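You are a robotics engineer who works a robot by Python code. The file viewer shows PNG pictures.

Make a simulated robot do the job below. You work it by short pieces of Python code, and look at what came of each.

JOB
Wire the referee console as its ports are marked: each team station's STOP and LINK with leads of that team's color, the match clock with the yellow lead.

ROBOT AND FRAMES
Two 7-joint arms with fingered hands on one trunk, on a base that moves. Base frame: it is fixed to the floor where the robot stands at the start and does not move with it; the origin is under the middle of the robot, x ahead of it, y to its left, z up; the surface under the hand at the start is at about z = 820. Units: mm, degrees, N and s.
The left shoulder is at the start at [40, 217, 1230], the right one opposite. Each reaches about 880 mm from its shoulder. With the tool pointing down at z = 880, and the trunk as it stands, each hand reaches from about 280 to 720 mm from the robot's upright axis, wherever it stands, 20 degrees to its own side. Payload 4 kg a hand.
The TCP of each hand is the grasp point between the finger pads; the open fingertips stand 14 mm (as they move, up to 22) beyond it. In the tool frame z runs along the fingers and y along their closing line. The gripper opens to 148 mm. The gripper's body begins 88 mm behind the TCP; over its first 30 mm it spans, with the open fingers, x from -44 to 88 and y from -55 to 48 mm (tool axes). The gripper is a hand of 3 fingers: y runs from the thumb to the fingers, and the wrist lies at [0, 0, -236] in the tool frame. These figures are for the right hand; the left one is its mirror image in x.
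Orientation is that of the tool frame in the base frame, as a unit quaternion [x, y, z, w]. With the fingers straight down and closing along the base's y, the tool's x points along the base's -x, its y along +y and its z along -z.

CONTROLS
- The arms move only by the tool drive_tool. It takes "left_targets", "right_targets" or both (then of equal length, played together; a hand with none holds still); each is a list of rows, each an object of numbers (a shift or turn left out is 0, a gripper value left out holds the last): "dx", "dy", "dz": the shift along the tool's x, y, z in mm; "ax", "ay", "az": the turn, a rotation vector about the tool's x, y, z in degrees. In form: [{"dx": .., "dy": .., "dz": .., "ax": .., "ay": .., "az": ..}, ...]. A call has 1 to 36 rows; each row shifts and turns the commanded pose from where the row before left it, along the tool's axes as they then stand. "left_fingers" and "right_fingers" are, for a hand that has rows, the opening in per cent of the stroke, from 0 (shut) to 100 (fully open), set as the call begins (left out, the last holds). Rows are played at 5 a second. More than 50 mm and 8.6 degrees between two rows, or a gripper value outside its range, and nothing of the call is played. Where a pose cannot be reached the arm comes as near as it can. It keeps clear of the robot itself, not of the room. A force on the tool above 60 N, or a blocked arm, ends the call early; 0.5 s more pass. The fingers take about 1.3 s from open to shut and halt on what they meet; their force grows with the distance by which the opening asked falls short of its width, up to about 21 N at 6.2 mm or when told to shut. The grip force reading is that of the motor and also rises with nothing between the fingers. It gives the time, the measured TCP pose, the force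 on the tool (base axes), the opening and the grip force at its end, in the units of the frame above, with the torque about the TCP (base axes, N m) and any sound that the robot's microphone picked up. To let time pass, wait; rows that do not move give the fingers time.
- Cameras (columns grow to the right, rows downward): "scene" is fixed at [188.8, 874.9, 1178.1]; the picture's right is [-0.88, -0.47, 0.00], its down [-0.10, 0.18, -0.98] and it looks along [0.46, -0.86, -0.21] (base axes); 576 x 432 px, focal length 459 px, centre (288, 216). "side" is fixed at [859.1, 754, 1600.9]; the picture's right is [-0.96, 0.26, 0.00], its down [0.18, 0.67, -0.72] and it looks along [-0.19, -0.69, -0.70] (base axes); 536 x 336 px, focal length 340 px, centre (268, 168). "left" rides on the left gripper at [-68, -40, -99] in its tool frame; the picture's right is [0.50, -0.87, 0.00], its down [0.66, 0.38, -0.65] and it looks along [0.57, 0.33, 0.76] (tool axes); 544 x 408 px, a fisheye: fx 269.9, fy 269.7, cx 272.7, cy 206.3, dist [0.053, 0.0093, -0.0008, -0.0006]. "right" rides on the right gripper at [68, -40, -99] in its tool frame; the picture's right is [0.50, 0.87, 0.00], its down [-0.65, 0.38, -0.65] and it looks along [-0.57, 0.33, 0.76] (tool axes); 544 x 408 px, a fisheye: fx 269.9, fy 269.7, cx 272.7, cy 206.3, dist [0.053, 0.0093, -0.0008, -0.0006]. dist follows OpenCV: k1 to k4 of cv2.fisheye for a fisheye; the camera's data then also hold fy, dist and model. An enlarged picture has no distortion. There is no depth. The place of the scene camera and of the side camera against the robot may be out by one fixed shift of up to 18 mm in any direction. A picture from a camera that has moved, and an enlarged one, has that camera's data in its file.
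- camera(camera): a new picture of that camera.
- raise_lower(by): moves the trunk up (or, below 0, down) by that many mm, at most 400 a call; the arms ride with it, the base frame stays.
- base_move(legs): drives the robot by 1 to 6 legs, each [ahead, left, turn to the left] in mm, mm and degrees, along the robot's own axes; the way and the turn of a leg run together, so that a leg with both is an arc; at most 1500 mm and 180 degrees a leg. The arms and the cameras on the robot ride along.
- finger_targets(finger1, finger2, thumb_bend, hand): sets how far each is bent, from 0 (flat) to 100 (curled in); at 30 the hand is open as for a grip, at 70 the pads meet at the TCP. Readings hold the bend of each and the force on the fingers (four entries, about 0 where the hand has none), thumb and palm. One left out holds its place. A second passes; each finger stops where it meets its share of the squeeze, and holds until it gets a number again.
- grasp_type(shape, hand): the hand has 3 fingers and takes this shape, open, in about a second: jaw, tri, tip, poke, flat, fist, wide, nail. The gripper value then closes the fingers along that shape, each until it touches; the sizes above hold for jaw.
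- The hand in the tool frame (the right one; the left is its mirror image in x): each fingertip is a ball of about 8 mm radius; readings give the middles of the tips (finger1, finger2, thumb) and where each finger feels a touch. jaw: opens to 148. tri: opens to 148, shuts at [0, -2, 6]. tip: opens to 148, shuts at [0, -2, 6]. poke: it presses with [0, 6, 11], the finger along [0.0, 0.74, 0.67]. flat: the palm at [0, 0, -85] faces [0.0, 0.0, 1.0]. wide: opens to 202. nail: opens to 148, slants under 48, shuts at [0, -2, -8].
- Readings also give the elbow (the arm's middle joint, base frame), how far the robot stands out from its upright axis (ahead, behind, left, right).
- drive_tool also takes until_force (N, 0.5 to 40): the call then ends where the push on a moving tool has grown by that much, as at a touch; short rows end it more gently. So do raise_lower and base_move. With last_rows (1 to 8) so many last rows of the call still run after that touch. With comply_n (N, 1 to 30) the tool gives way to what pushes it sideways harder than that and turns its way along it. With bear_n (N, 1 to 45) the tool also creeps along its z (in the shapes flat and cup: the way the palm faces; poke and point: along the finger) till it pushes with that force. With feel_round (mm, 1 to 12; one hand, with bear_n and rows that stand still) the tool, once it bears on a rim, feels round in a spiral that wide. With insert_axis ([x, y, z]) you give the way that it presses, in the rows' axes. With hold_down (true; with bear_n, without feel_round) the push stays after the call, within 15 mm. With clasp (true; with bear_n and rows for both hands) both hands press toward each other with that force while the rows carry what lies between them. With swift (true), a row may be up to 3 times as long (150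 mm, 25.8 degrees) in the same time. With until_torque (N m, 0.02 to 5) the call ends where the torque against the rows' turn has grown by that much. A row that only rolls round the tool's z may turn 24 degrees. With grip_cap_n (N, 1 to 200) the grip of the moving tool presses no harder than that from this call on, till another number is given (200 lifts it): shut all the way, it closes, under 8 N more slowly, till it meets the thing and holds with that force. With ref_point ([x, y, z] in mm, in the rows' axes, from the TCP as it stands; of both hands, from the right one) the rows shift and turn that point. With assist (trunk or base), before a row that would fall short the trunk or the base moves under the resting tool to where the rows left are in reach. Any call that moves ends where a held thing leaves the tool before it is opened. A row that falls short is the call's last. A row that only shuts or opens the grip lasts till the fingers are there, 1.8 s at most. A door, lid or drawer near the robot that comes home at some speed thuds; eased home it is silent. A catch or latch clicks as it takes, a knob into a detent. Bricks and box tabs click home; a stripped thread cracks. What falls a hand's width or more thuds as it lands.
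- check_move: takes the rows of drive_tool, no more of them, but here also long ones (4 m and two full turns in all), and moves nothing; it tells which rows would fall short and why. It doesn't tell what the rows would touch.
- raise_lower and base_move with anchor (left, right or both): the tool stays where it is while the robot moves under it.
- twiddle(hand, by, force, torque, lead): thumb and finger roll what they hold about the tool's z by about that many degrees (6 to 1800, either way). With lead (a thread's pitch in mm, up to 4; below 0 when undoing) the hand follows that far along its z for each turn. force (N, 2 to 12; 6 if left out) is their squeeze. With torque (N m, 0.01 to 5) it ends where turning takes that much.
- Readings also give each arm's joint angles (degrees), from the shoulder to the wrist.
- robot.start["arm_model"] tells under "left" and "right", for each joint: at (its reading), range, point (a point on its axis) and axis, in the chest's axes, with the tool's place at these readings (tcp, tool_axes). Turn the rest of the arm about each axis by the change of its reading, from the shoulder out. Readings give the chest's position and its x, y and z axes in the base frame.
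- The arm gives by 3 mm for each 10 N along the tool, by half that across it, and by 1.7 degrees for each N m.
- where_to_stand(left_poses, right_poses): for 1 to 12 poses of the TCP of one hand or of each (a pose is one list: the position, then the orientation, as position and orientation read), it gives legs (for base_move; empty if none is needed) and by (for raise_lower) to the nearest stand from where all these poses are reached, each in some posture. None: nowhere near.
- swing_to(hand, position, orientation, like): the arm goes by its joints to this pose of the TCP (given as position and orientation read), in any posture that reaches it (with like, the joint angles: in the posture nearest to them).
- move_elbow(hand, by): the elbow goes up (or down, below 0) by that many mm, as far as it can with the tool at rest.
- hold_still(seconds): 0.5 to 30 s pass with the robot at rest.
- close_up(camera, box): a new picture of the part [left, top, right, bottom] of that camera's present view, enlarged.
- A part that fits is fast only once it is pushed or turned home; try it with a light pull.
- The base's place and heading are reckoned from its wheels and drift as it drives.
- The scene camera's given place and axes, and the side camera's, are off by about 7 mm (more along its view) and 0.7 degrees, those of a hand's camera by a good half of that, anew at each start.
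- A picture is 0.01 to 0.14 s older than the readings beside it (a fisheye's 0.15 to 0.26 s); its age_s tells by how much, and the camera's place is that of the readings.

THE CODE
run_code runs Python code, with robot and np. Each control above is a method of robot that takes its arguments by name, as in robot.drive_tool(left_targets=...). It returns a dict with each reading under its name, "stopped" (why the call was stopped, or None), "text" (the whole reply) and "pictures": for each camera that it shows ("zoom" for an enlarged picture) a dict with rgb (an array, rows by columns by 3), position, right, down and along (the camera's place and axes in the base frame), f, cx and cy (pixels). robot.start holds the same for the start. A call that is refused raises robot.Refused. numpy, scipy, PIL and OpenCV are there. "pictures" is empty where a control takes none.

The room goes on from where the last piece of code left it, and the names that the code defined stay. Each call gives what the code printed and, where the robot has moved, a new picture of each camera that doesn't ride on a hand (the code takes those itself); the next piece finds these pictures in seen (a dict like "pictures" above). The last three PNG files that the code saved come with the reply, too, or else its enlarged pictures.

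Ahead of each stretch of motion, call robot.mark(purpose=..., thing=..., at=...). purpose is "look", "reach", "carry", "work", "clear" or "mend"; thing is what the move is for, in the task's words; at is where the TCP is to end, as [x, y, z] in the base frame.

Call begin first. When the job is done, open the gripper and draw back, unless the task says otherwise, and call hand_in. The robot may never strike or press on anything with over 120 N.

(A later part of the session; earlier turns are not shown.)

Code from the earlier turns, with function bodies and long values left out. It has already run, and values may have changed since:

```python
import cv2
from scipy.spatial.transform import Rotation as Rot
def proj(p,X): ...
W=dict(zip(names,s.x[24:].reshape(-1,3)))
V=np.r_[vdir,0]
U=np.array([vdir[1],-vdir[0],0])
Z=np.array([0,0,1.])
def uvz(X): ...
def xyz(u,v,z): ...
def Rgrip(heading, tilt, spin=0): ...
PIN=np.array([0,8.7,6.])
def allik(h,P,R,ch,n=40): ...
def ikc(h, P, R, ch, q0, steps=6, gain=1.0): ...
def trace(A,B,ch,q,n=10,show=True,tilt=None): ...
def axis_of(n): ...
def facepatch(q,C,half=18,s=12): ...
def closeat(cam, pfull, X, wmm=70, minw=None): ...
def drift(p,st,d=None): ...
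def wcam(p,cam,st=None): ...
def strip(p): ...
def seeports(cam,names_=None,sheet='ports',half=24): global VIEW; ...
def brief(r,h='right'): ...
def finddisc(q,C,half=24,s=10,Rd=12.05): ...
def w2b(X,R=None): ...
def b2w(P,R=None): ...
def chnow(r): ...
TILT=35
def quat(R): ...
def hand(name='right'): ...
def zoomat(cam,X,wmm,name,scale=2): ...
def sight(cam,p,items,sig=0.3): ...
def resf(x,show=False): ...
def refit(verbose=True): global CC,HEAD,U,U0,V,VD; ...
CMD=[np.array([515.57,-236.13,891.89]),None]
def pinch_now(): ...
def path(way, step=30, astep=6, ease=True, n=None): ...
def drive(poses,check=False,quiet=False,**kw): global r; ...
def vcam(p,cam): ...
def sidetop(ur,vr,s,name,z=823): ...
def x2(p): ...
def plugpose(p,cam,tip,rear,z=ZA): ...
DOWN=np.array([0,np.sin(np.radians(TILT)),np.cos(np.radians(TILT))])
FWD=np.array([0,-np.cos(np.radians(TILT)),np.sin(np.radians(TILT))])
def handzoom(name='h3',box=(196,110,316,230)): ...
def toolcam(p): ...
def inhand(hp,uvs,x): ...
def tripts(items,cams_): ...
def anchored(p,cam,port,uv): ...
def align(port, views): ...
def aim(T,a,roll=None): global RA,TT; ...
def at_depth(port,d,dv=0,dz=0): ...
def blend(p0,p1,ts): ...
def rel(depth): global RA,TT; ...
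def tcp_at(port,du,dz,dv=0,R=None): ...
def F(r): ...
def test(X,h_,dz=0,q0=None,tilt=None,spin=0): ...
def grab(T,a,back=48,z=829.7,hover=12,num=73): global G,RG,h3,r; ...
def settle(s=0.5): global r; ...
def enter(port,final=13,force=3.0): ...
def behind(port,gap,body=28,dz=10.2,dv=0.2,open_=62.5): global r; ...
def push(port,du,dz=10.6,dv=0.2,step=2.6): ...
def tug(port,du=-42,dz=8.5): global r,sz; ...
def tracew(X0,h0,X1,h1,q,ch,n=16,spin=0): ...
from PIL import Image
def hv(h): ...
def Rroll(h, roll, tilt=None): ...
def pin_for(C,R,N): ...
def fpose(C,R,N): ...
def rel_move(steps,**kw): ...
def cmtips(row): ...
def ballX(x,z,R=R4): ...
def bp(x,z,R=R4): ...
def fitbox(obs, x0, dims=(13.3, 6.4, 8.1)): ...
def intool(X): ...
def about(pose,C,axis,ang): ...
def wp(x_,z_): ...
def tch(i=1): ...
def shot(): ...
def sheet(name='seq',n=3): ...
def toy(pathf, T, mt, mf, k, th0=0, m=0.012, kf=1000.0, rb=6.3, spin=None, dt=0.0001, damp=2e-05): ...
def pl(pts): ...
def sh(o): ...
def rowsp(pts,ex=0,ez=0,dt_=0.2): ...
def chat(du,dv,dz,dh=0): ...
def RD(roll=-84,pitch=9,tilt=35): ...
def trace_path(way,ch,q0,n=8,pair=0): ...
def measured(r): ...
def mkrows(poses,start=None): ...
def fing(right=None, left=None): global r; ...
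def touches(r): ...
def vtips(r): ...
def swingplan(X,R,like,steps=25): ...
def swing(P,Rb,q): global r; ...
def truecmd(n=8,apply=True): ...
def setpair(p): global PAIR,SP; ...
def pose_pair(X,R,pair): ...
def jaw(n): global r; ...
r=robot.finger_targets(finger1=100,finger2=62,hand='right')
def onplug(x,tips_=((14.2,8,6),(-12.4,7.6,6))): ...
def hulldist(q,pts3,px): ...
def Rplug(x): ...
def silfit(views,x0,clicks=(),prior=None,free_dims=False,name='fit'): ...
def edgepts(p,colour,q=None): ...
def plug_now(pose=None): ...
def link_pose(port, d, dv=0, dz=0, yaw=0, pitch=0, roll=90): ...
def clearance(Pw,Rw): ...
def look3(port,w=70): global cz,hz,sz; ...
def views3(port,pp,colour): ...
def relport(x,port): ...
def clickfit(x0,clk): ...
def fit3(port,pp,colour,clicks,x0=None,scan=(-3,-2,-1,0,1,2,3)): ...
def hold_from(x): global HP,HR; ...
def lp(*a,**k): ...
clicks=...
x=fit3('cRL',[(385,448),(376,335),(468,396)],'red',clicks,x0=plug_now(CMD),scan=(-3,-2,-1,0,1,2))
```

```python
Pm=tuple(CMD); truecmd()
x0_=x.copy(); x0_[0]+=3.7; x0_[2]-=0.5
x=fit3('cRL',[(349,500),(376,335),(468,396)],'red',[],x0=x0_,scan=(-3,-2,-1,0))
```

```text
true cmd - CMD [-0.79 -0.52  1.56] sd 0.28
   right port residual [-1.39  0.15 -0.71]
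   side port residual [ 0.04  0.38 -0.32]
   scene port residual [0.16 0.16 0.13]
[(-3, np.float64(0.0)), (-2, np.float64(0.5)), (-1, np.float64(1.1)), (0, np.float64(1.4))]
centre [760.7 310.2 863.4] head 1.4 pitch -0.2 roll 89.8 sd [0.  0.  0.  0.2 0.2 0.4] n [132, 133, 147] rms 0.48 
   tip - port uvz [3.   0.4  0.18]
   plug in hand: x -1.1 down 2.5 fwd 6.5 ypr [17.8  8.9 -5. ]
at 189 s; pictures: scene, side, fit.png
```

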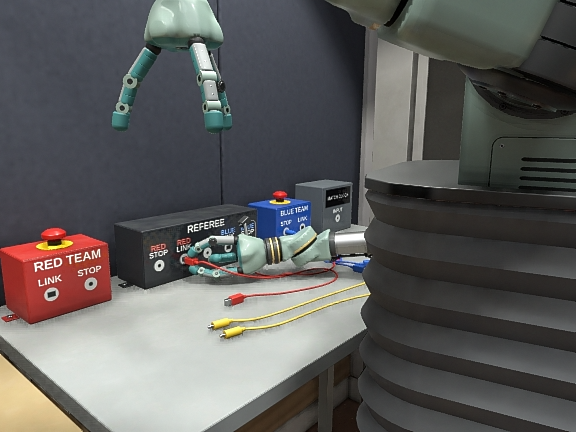

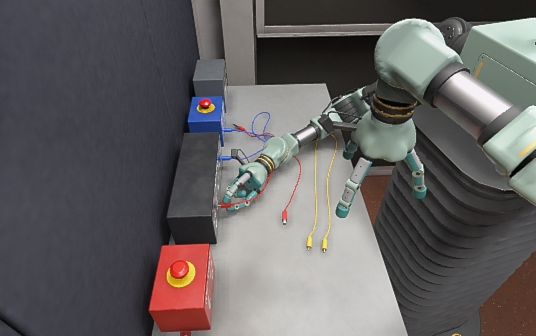

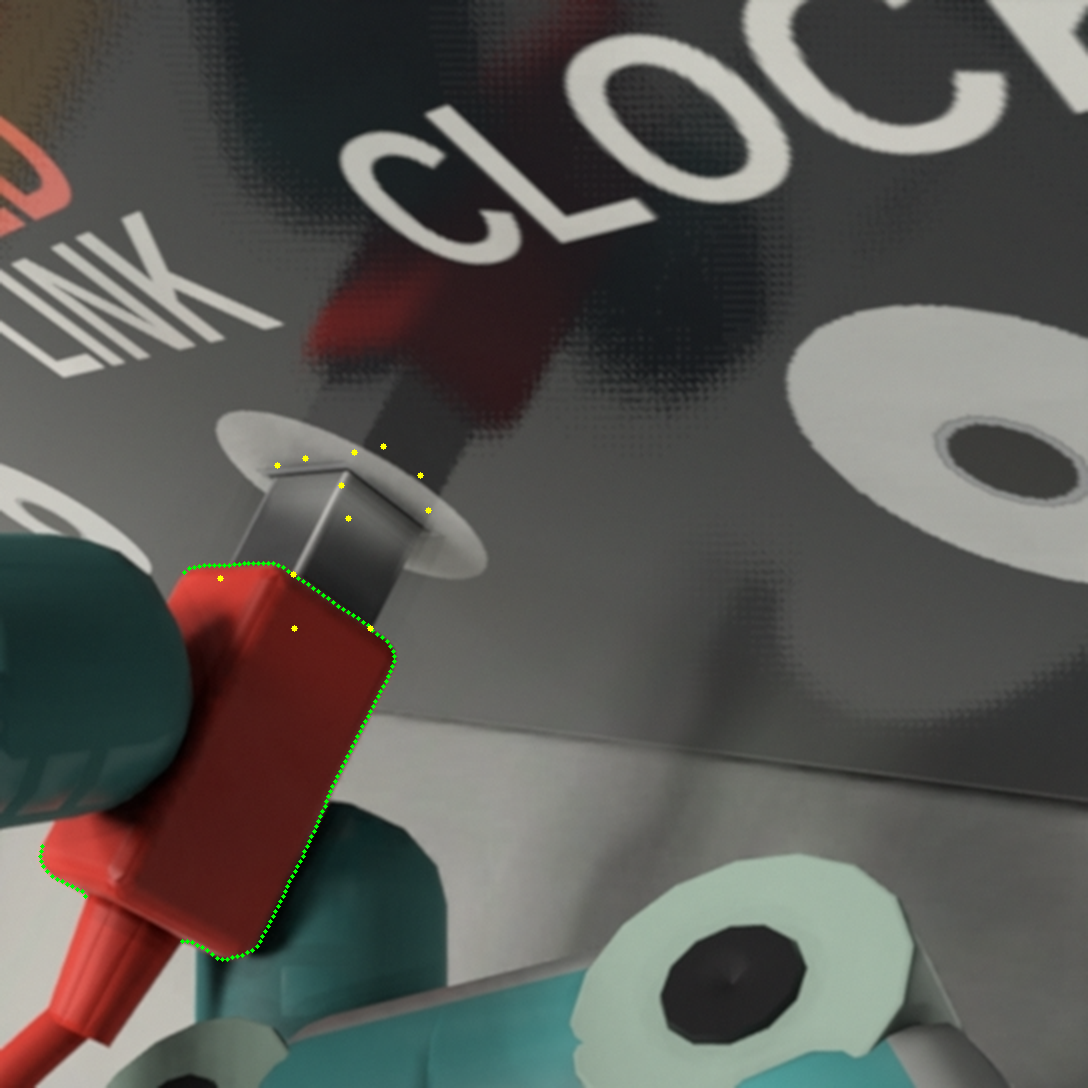

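```python
look3('cRL')
```

```text
at 189 s; pictures: hz.png, sz.png, cz.png
```

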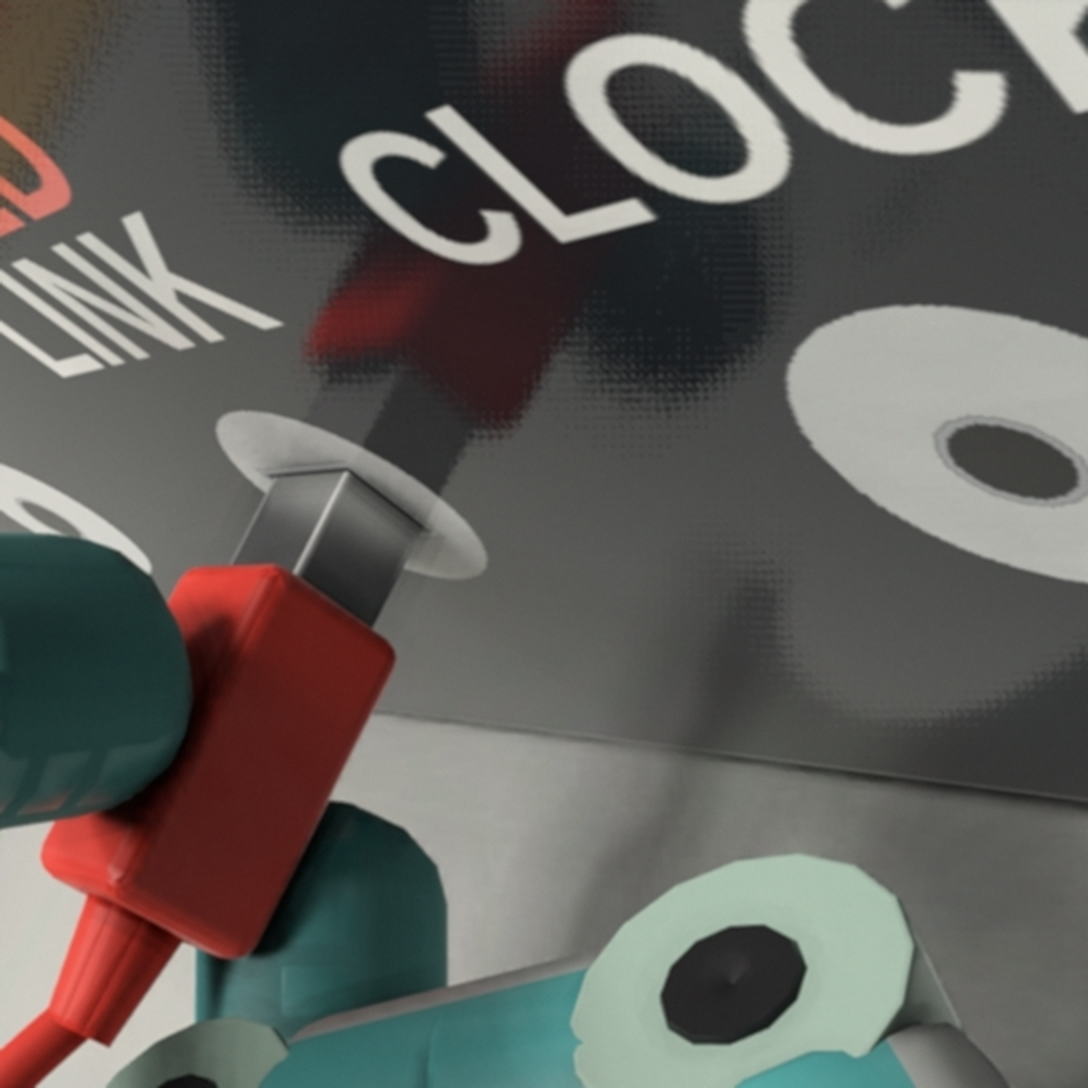

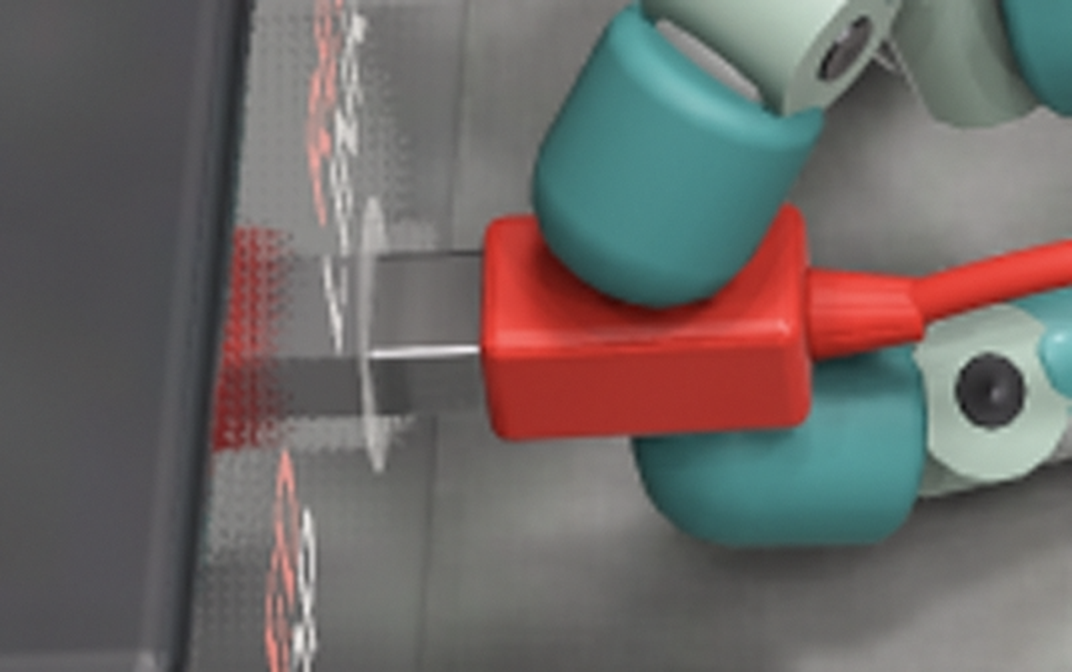

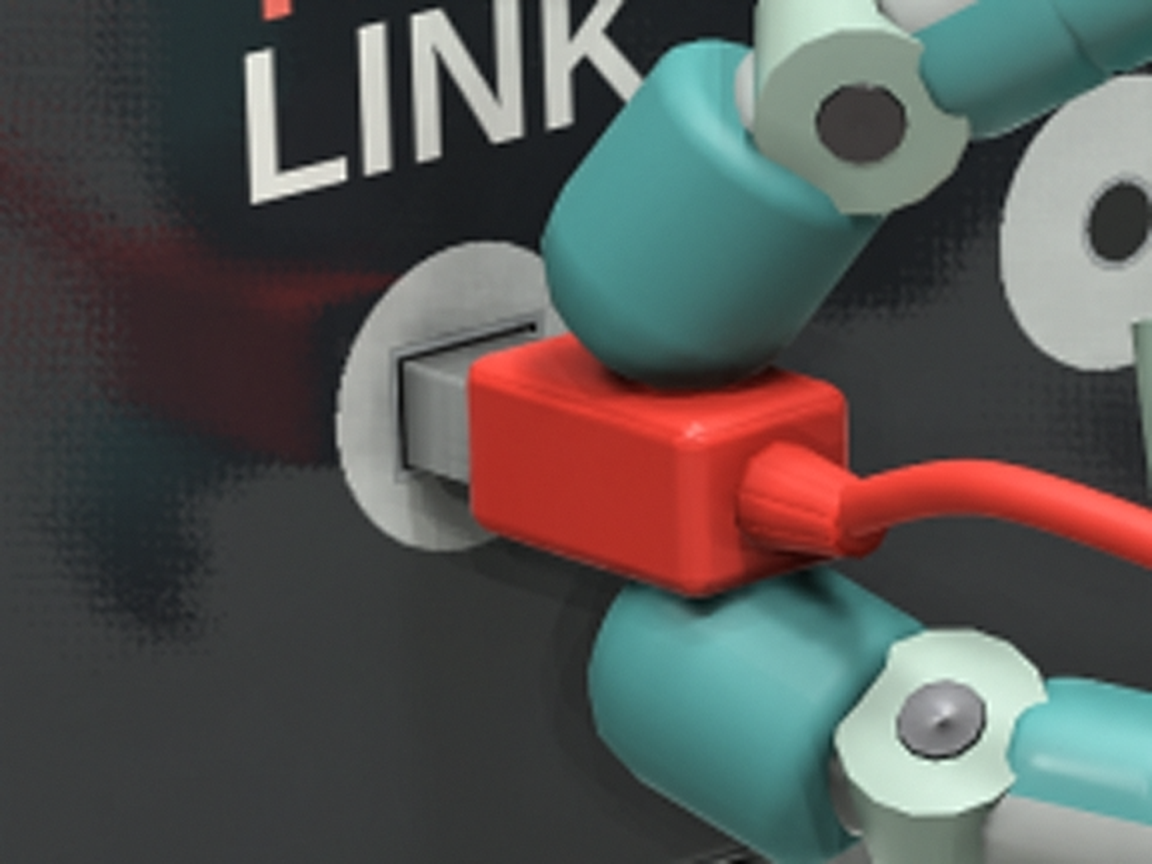

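```python
brief(r); print(vtips(r)); touches(r)
robot.mark(purpose='work',thing='red LINK plug into the console RED LINK port',at=list(map(float,lp('cRL',9)[0])))
jaw(75); F(r)
print(r['right_ft_force'],uvz(np.array(r['right_ft_force'])))
look3('cRL')
```

```text
t 189.3 stop stopped in row 6 (right hand): the force on the tool changed by as much as was asked; the commanded pose now lies on the row's line, as far along as the tool got P [806.6 137.  861.3] uvz [756.78 310.89 861.3 ] F [0.8, 0.2, 0.4] T [-0.02, 0.01, -0.02] q [  26.   30.  -33.   72.  -54.   21. -112.] base [143.8, 308.8, 1.0]
   bend [100.0, 67.0, 34.0] ff [0.0, 2.9, 0.0, 0.0, 3.0, 0.0] tips [[-18.1, -10.8, -45.0], [-9.3, 7.5, 7.8], [-0.4, -18.3, 7.6]] grip 3.0
   > right_touch: [-, [-6.7, 1.6, 8.6], [-0.8, -11.6, 8.0]]
   > right joints allow a turn about the tool's z of: [360.0, -70.0]
   > stopped in row 6 (right hand): the force on the tool changed by as much as was asked; the commanded pose now lies on the row's line, as far along as the tool got
[[ -0.3  21.1 -45. ]
 [ 11.1   4.3   7.8]
 [-15.6   9.5   7.6]]
   touch f2 x 4.7 down 9.9 fwd 0.8
   touch th x -9.6 down 10.3 fwd -0.7
   t 190.3 bend [100.0, 68.0, 34.0] ff [0.0, 3.8, 0.1, 0.1, 3.7, 0.0] tips [[9.6, 3.7, 7.5], [-15.6, 9.5, 7.6]]
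   touch f2 x 4.2 down 9.3 fwd -0.2
   touch th x -9.8 down 10.8 fwd -0.2
   force u,v,z [ 0.6  -0.13 -0.02]
[0.5, 0.0, -0.1] [ 0.49  0.11 -0.1 ]
at 190 s; pictures: scene, side, hz.png, sz.png, cz.png
```

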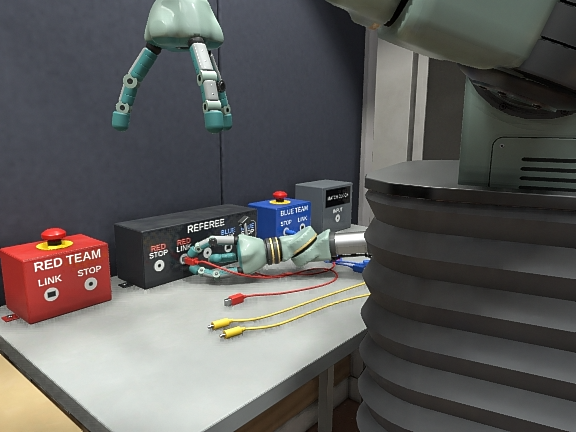

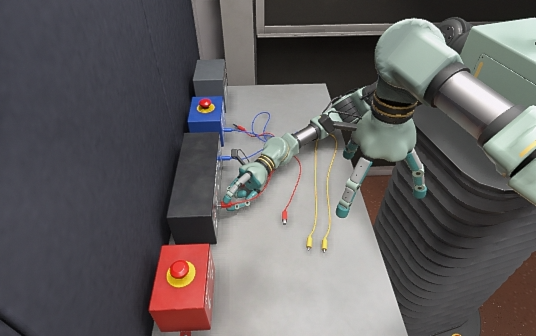

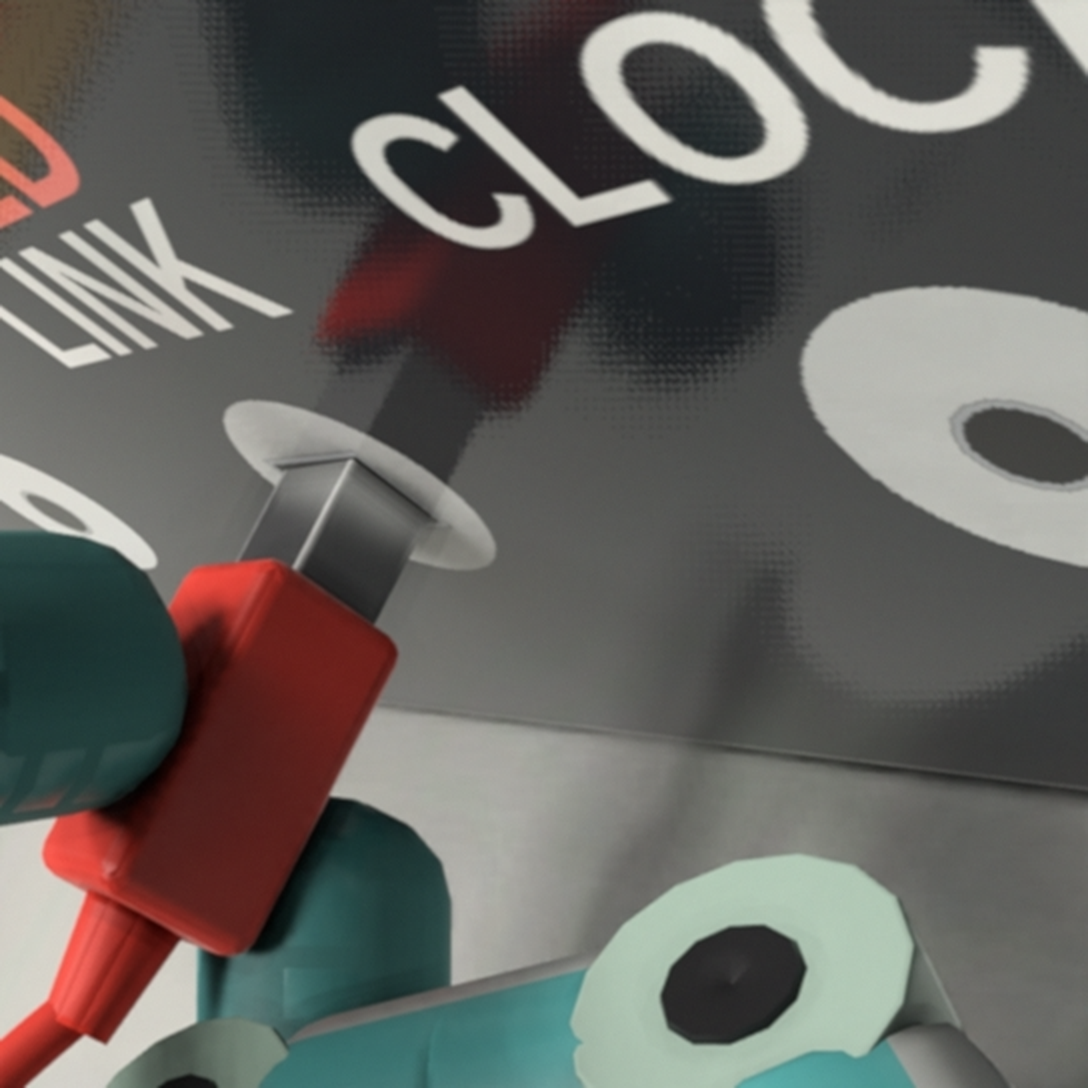

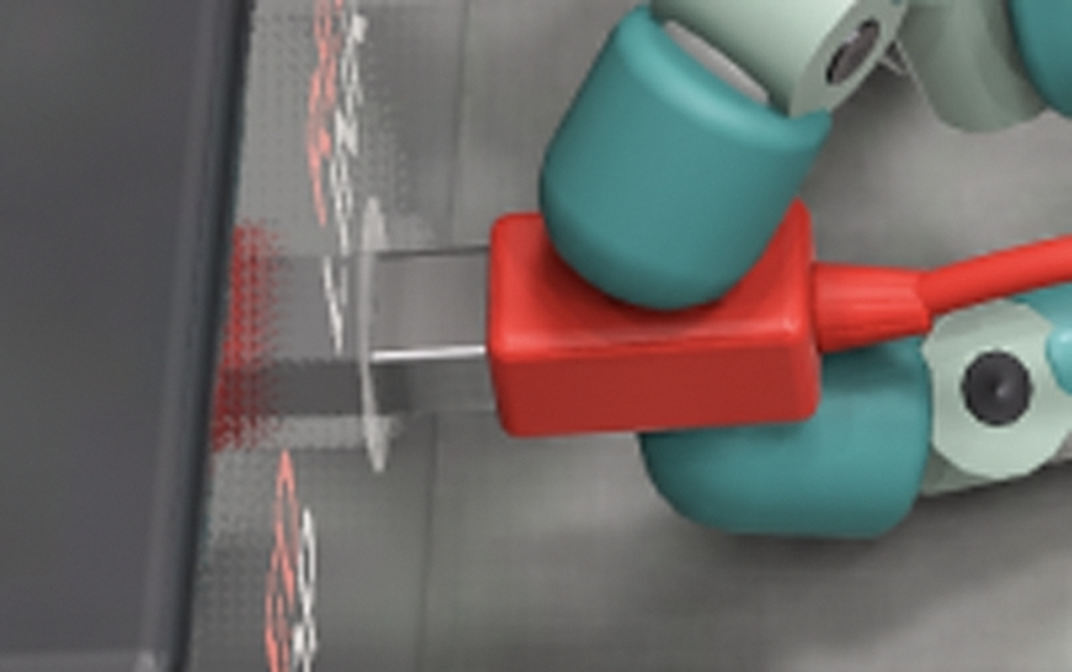

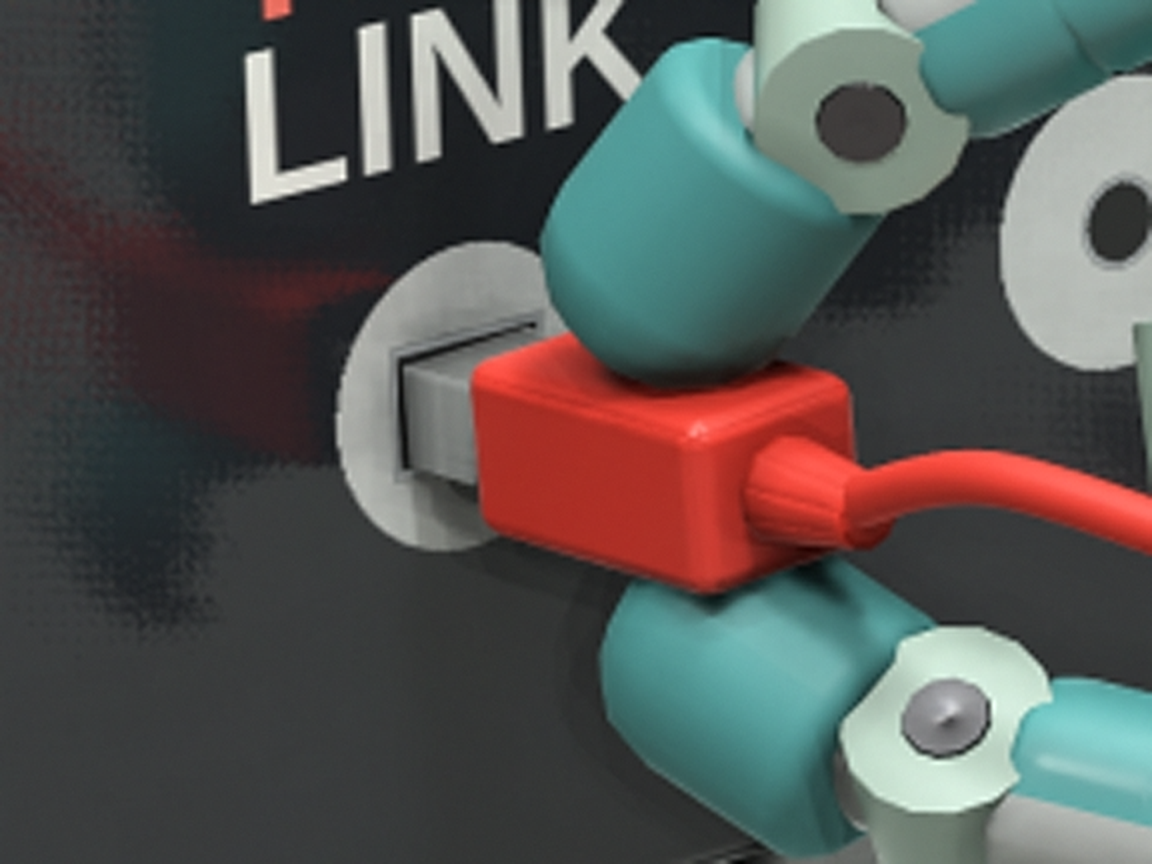

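```python
import linecache
ks=[k for k in linecache.cache if k.startswith('code')]
rel_move([U*k+V*min(k/4,1)*0.7 for k in (1.2,3,5,7,7,7)],until_force=9); touches(r); F(r)
look3('cRL')
```

```text
t 191.7 stop None P [811.3 135.7 861.8] uvz [761.65 310.66 861.8 ] F [-3.3, 0.0, 0.5] T [-0.01, -0.04, 0.03] q [  26.   30.  -33.   71.  -54.   22. -113.] base [143.7, 308.8, 1.0]
   bend [100.0, 69.0, 34.0] ff [0.0, 3.8, 0.0, 0.0, 3.5, 0.0] tips [[-18.1, -10.8, -45.0], [-7.9, 6.1, 7.1], [-0.4, -18.3, 7.6]] grip 4.0
   > right_touch: [-, [-5.4, 0.8, 7.5], [-1.2, -12.8, 7.7]]
   > right joints allow a turn about the tool's z of: [360.0, -70.0]
   pinch uvz [759.56 310.01 863.1 ] meas-cmd [-1.08  1.1  -1.06] rot [0.12 0.03 0.17]
   touch f2 x 3.4 down 8.6 fwd 0.8
   touch th x -10.5 down 10.6 fwd -1.7
   force u,v,z [-2.99 -0.52  0.14]
at 192 s; pictures: scene, side, hz.png, sz.png, cz.png
```

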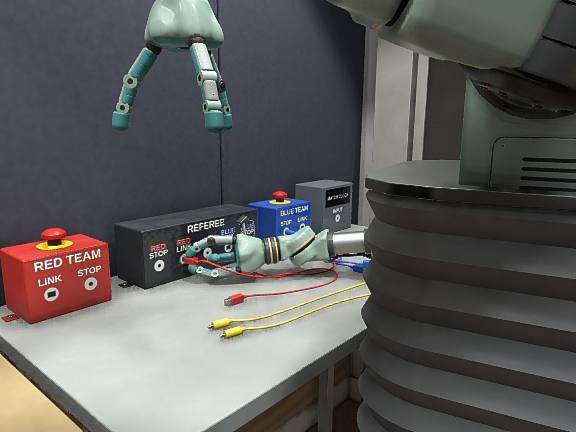

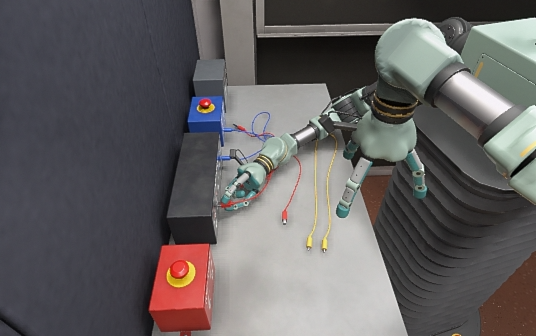

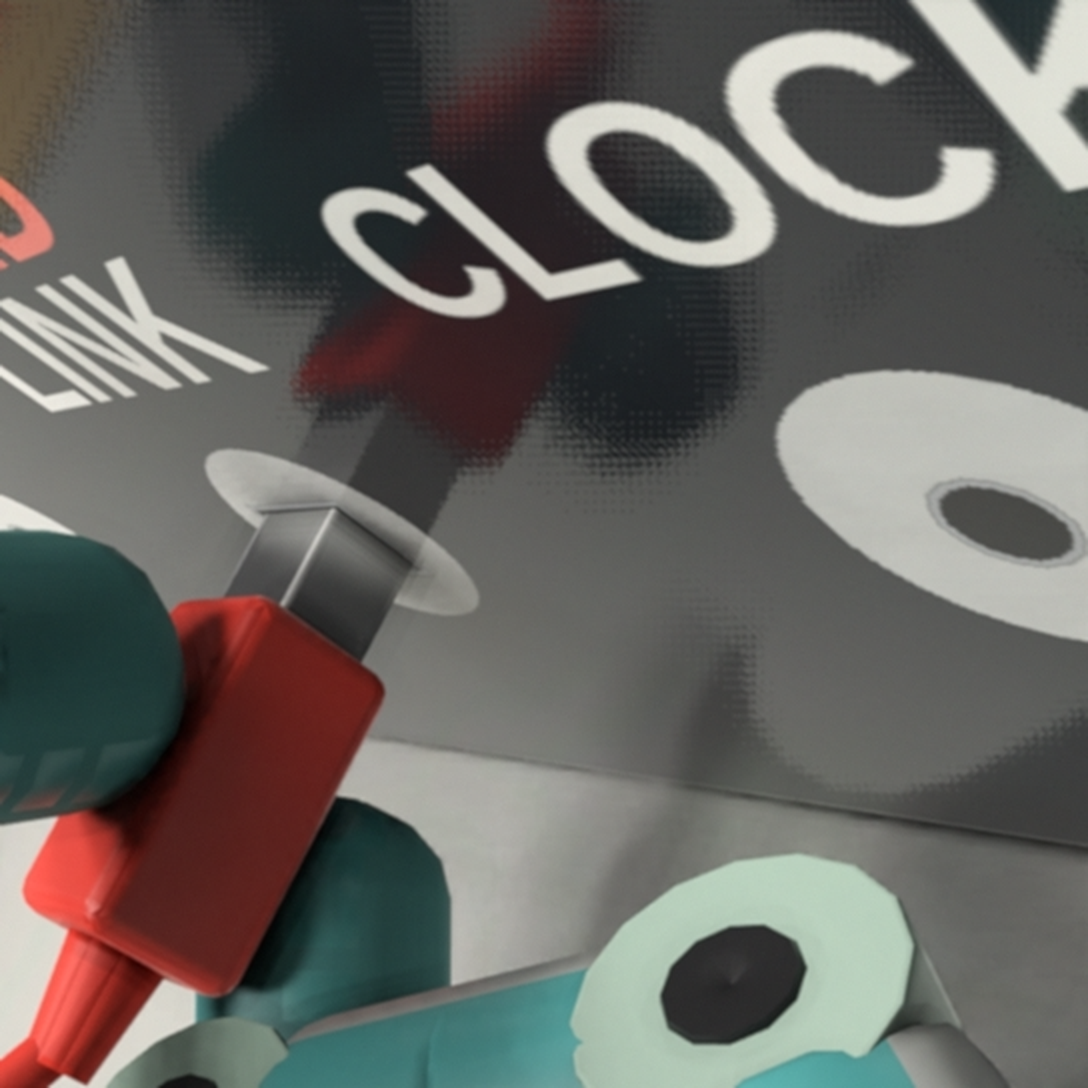

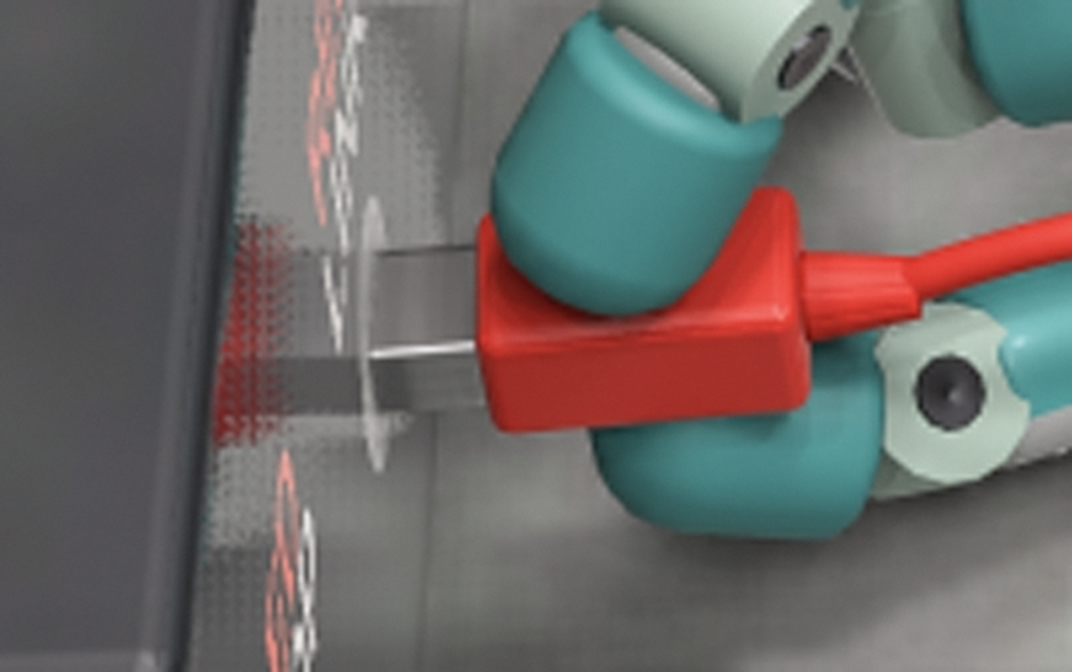

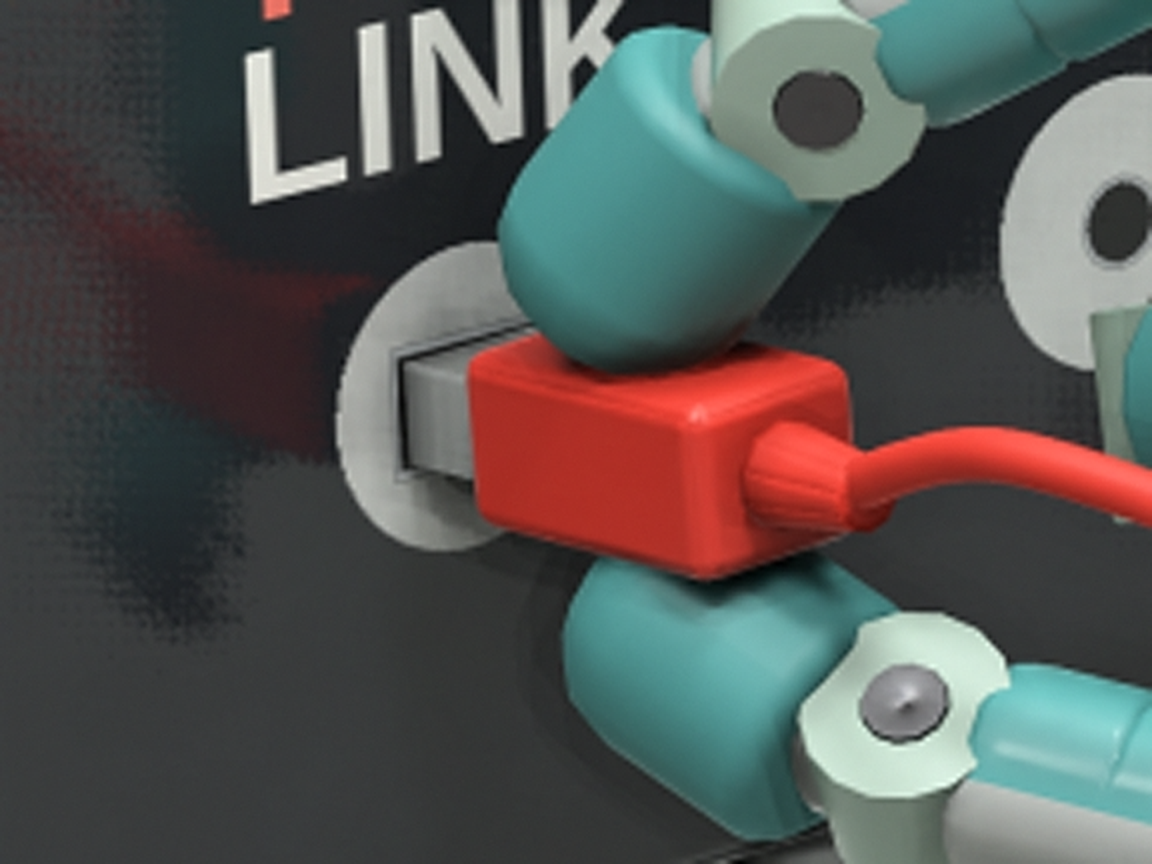

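```python
rel_move([-U*k+V*min(k/3,1)*1.0-Z*min(k/3,1)*0.7 for k in (1.5,3,4,4,4,4)]); touches(r); F(r)
look3('cRL')
```

```text
t 193.2 stop None P [808.8 138.1 861.4] uvz [758.69 312.45 861.4 ] F [0.4, -0.1, 0.0] T [0.0, 0.01, -0.01] q [  26.   30.  -33.   72.  -54.   21. -112.] base [143.8, 308.8, 1.0]
   bend [100.0, 69.0, 34.0] ff [0.0, 3.4, 0.0, 0.0, 3.5, 0.1] tips [[-18.1, -10.8, -45.0], [-6.6, 6.9, 7.6], [0.8, -19.8, 6.5]] grip 3.2
   > right_touch: [-, [-6.2, 0.4, 6.6], [-1.5, -13.0, 8.5]]
   > right joints allow a turn about the tool's z of: [360.0, -70.0]
   pinch uvz [756.79 311.23 863.19] meas-cmd [ 0.15  1.04 -0.25] rot [0.02 0.02 0.09]
   touch f2 x 3.4 down 8.4 fwd -0.4
   touch th x -10.5 down 11.4 fwd -1.5
   force u,v,z [ 0.86 -0.51 -0.02]
at 193 s; pictures: scene, side, hz.png, sz.png, cz.png
```

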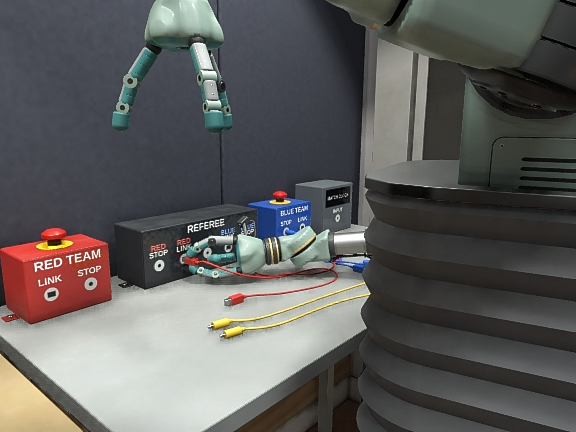

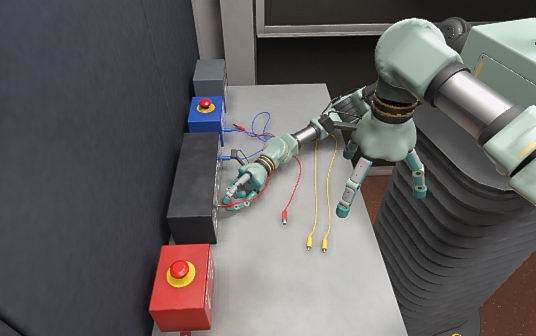

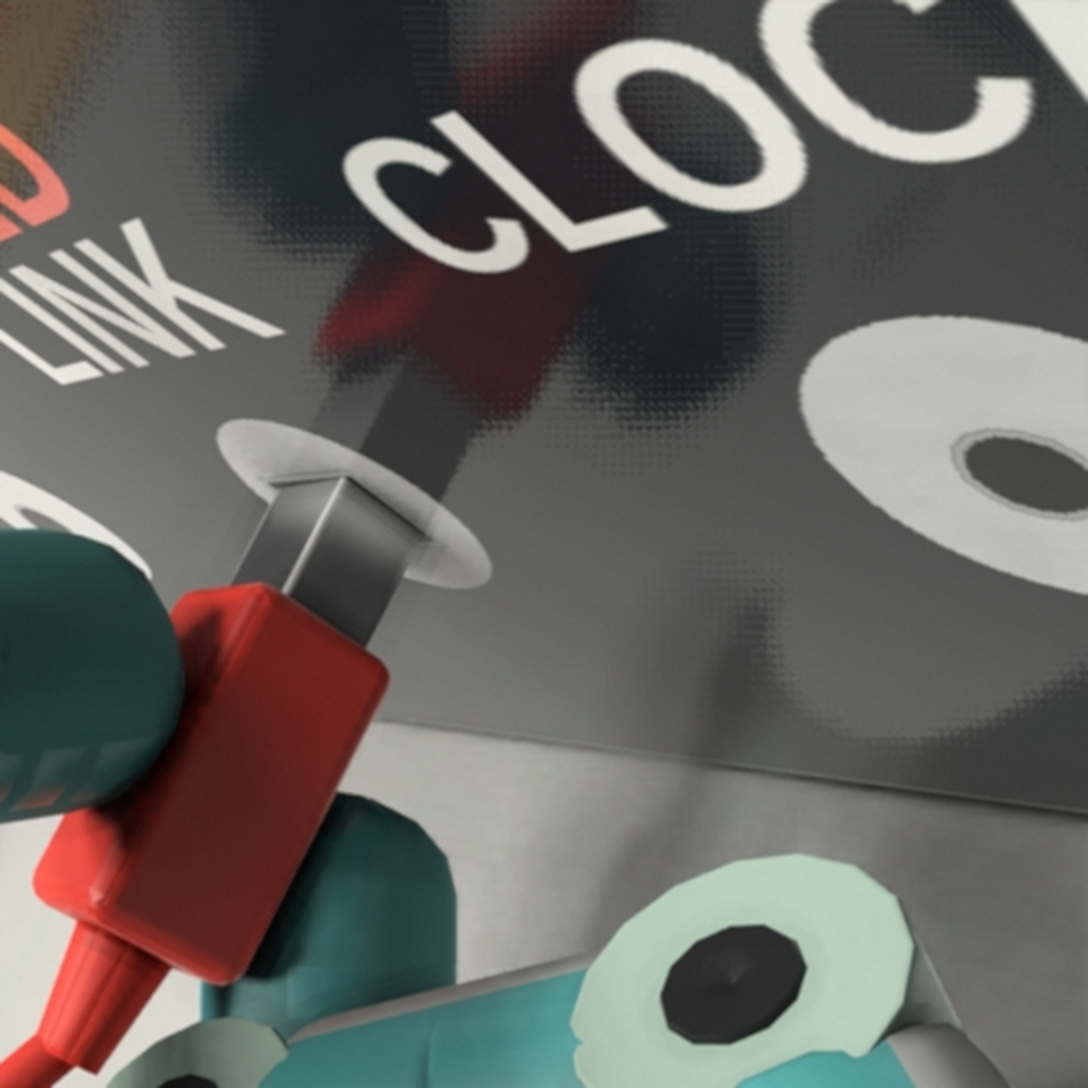

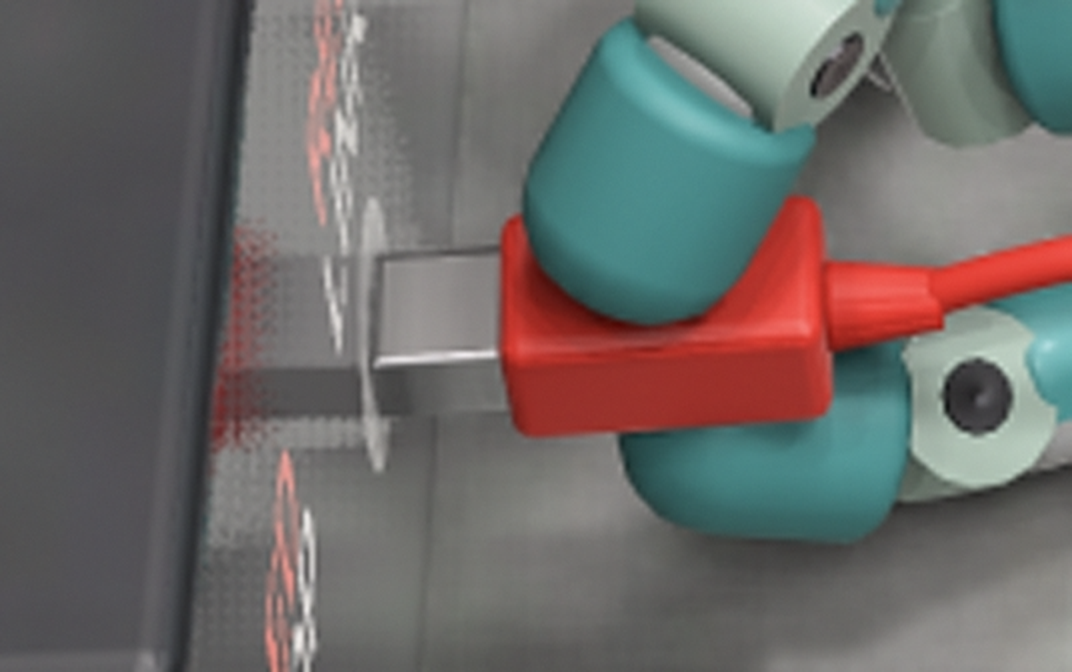

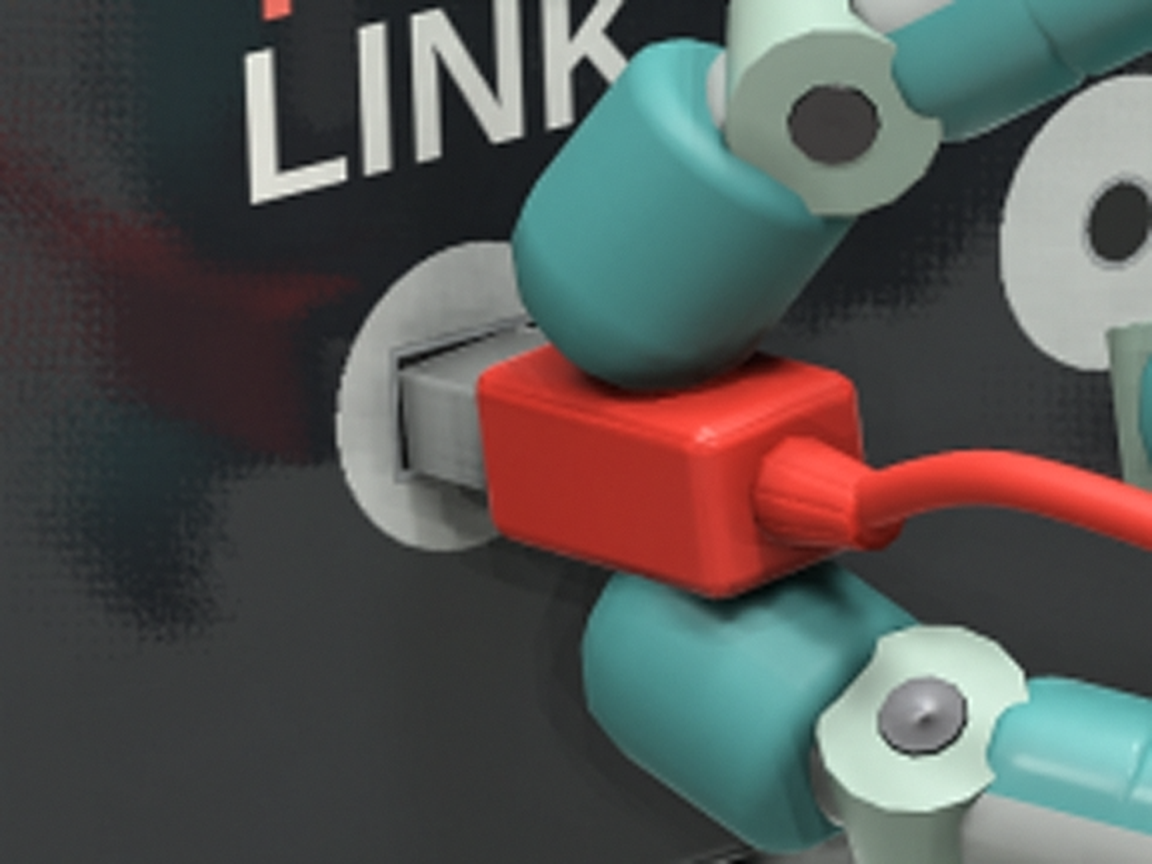

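```python
a=zoomat('scene',W['rL'],40,None,1); b=zoomat('scene',xyz(602,345,828),60,None,1); c=zoomat('side',xyz(602,338,828),70,None,1)
pf=wcam(robot.camera(camera='right')['pictures']['right'],'right'); print(proj(pf,W['cBL']),proj(pf,W['cC']))
d=closeat('right',pf,W['cBL'],40,minw=20)
def gam(im,g=0.45): return (255*(im/255.)**g).astype(np.uint8)
ims=[cv2.resize(gam(a['rgb']),(576,432)),cv2.resize(b['rgb'],(576,432)),cv2.resize(c['rgb'],(576,432))]
ims.append(cv2.resize(gam(d['rgb']),(576,432)) if d is not None else ims[0]*0)
Image.fromarray(np.vstack([np.hstack(ims[:2]),np.hstack(ims[2:])])).save('key.png')
hand()
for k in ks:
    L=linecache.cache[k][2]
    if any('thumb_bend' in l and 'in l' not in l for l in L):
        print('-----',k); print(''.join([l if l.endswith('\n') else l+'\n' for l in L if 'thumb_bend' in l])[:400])
```

```text
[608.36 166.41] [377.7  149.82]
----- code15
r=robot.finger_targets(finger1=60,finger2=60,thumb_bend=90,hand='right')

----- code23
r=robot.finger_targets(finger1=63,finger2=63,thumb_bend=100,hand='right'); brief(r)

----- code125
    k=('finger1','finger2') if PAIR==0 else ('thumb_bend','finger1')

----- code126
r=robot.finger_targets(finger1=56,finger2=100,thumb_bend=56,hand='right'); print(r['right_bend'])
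at 193 s; pictures: key.png, right.png
```

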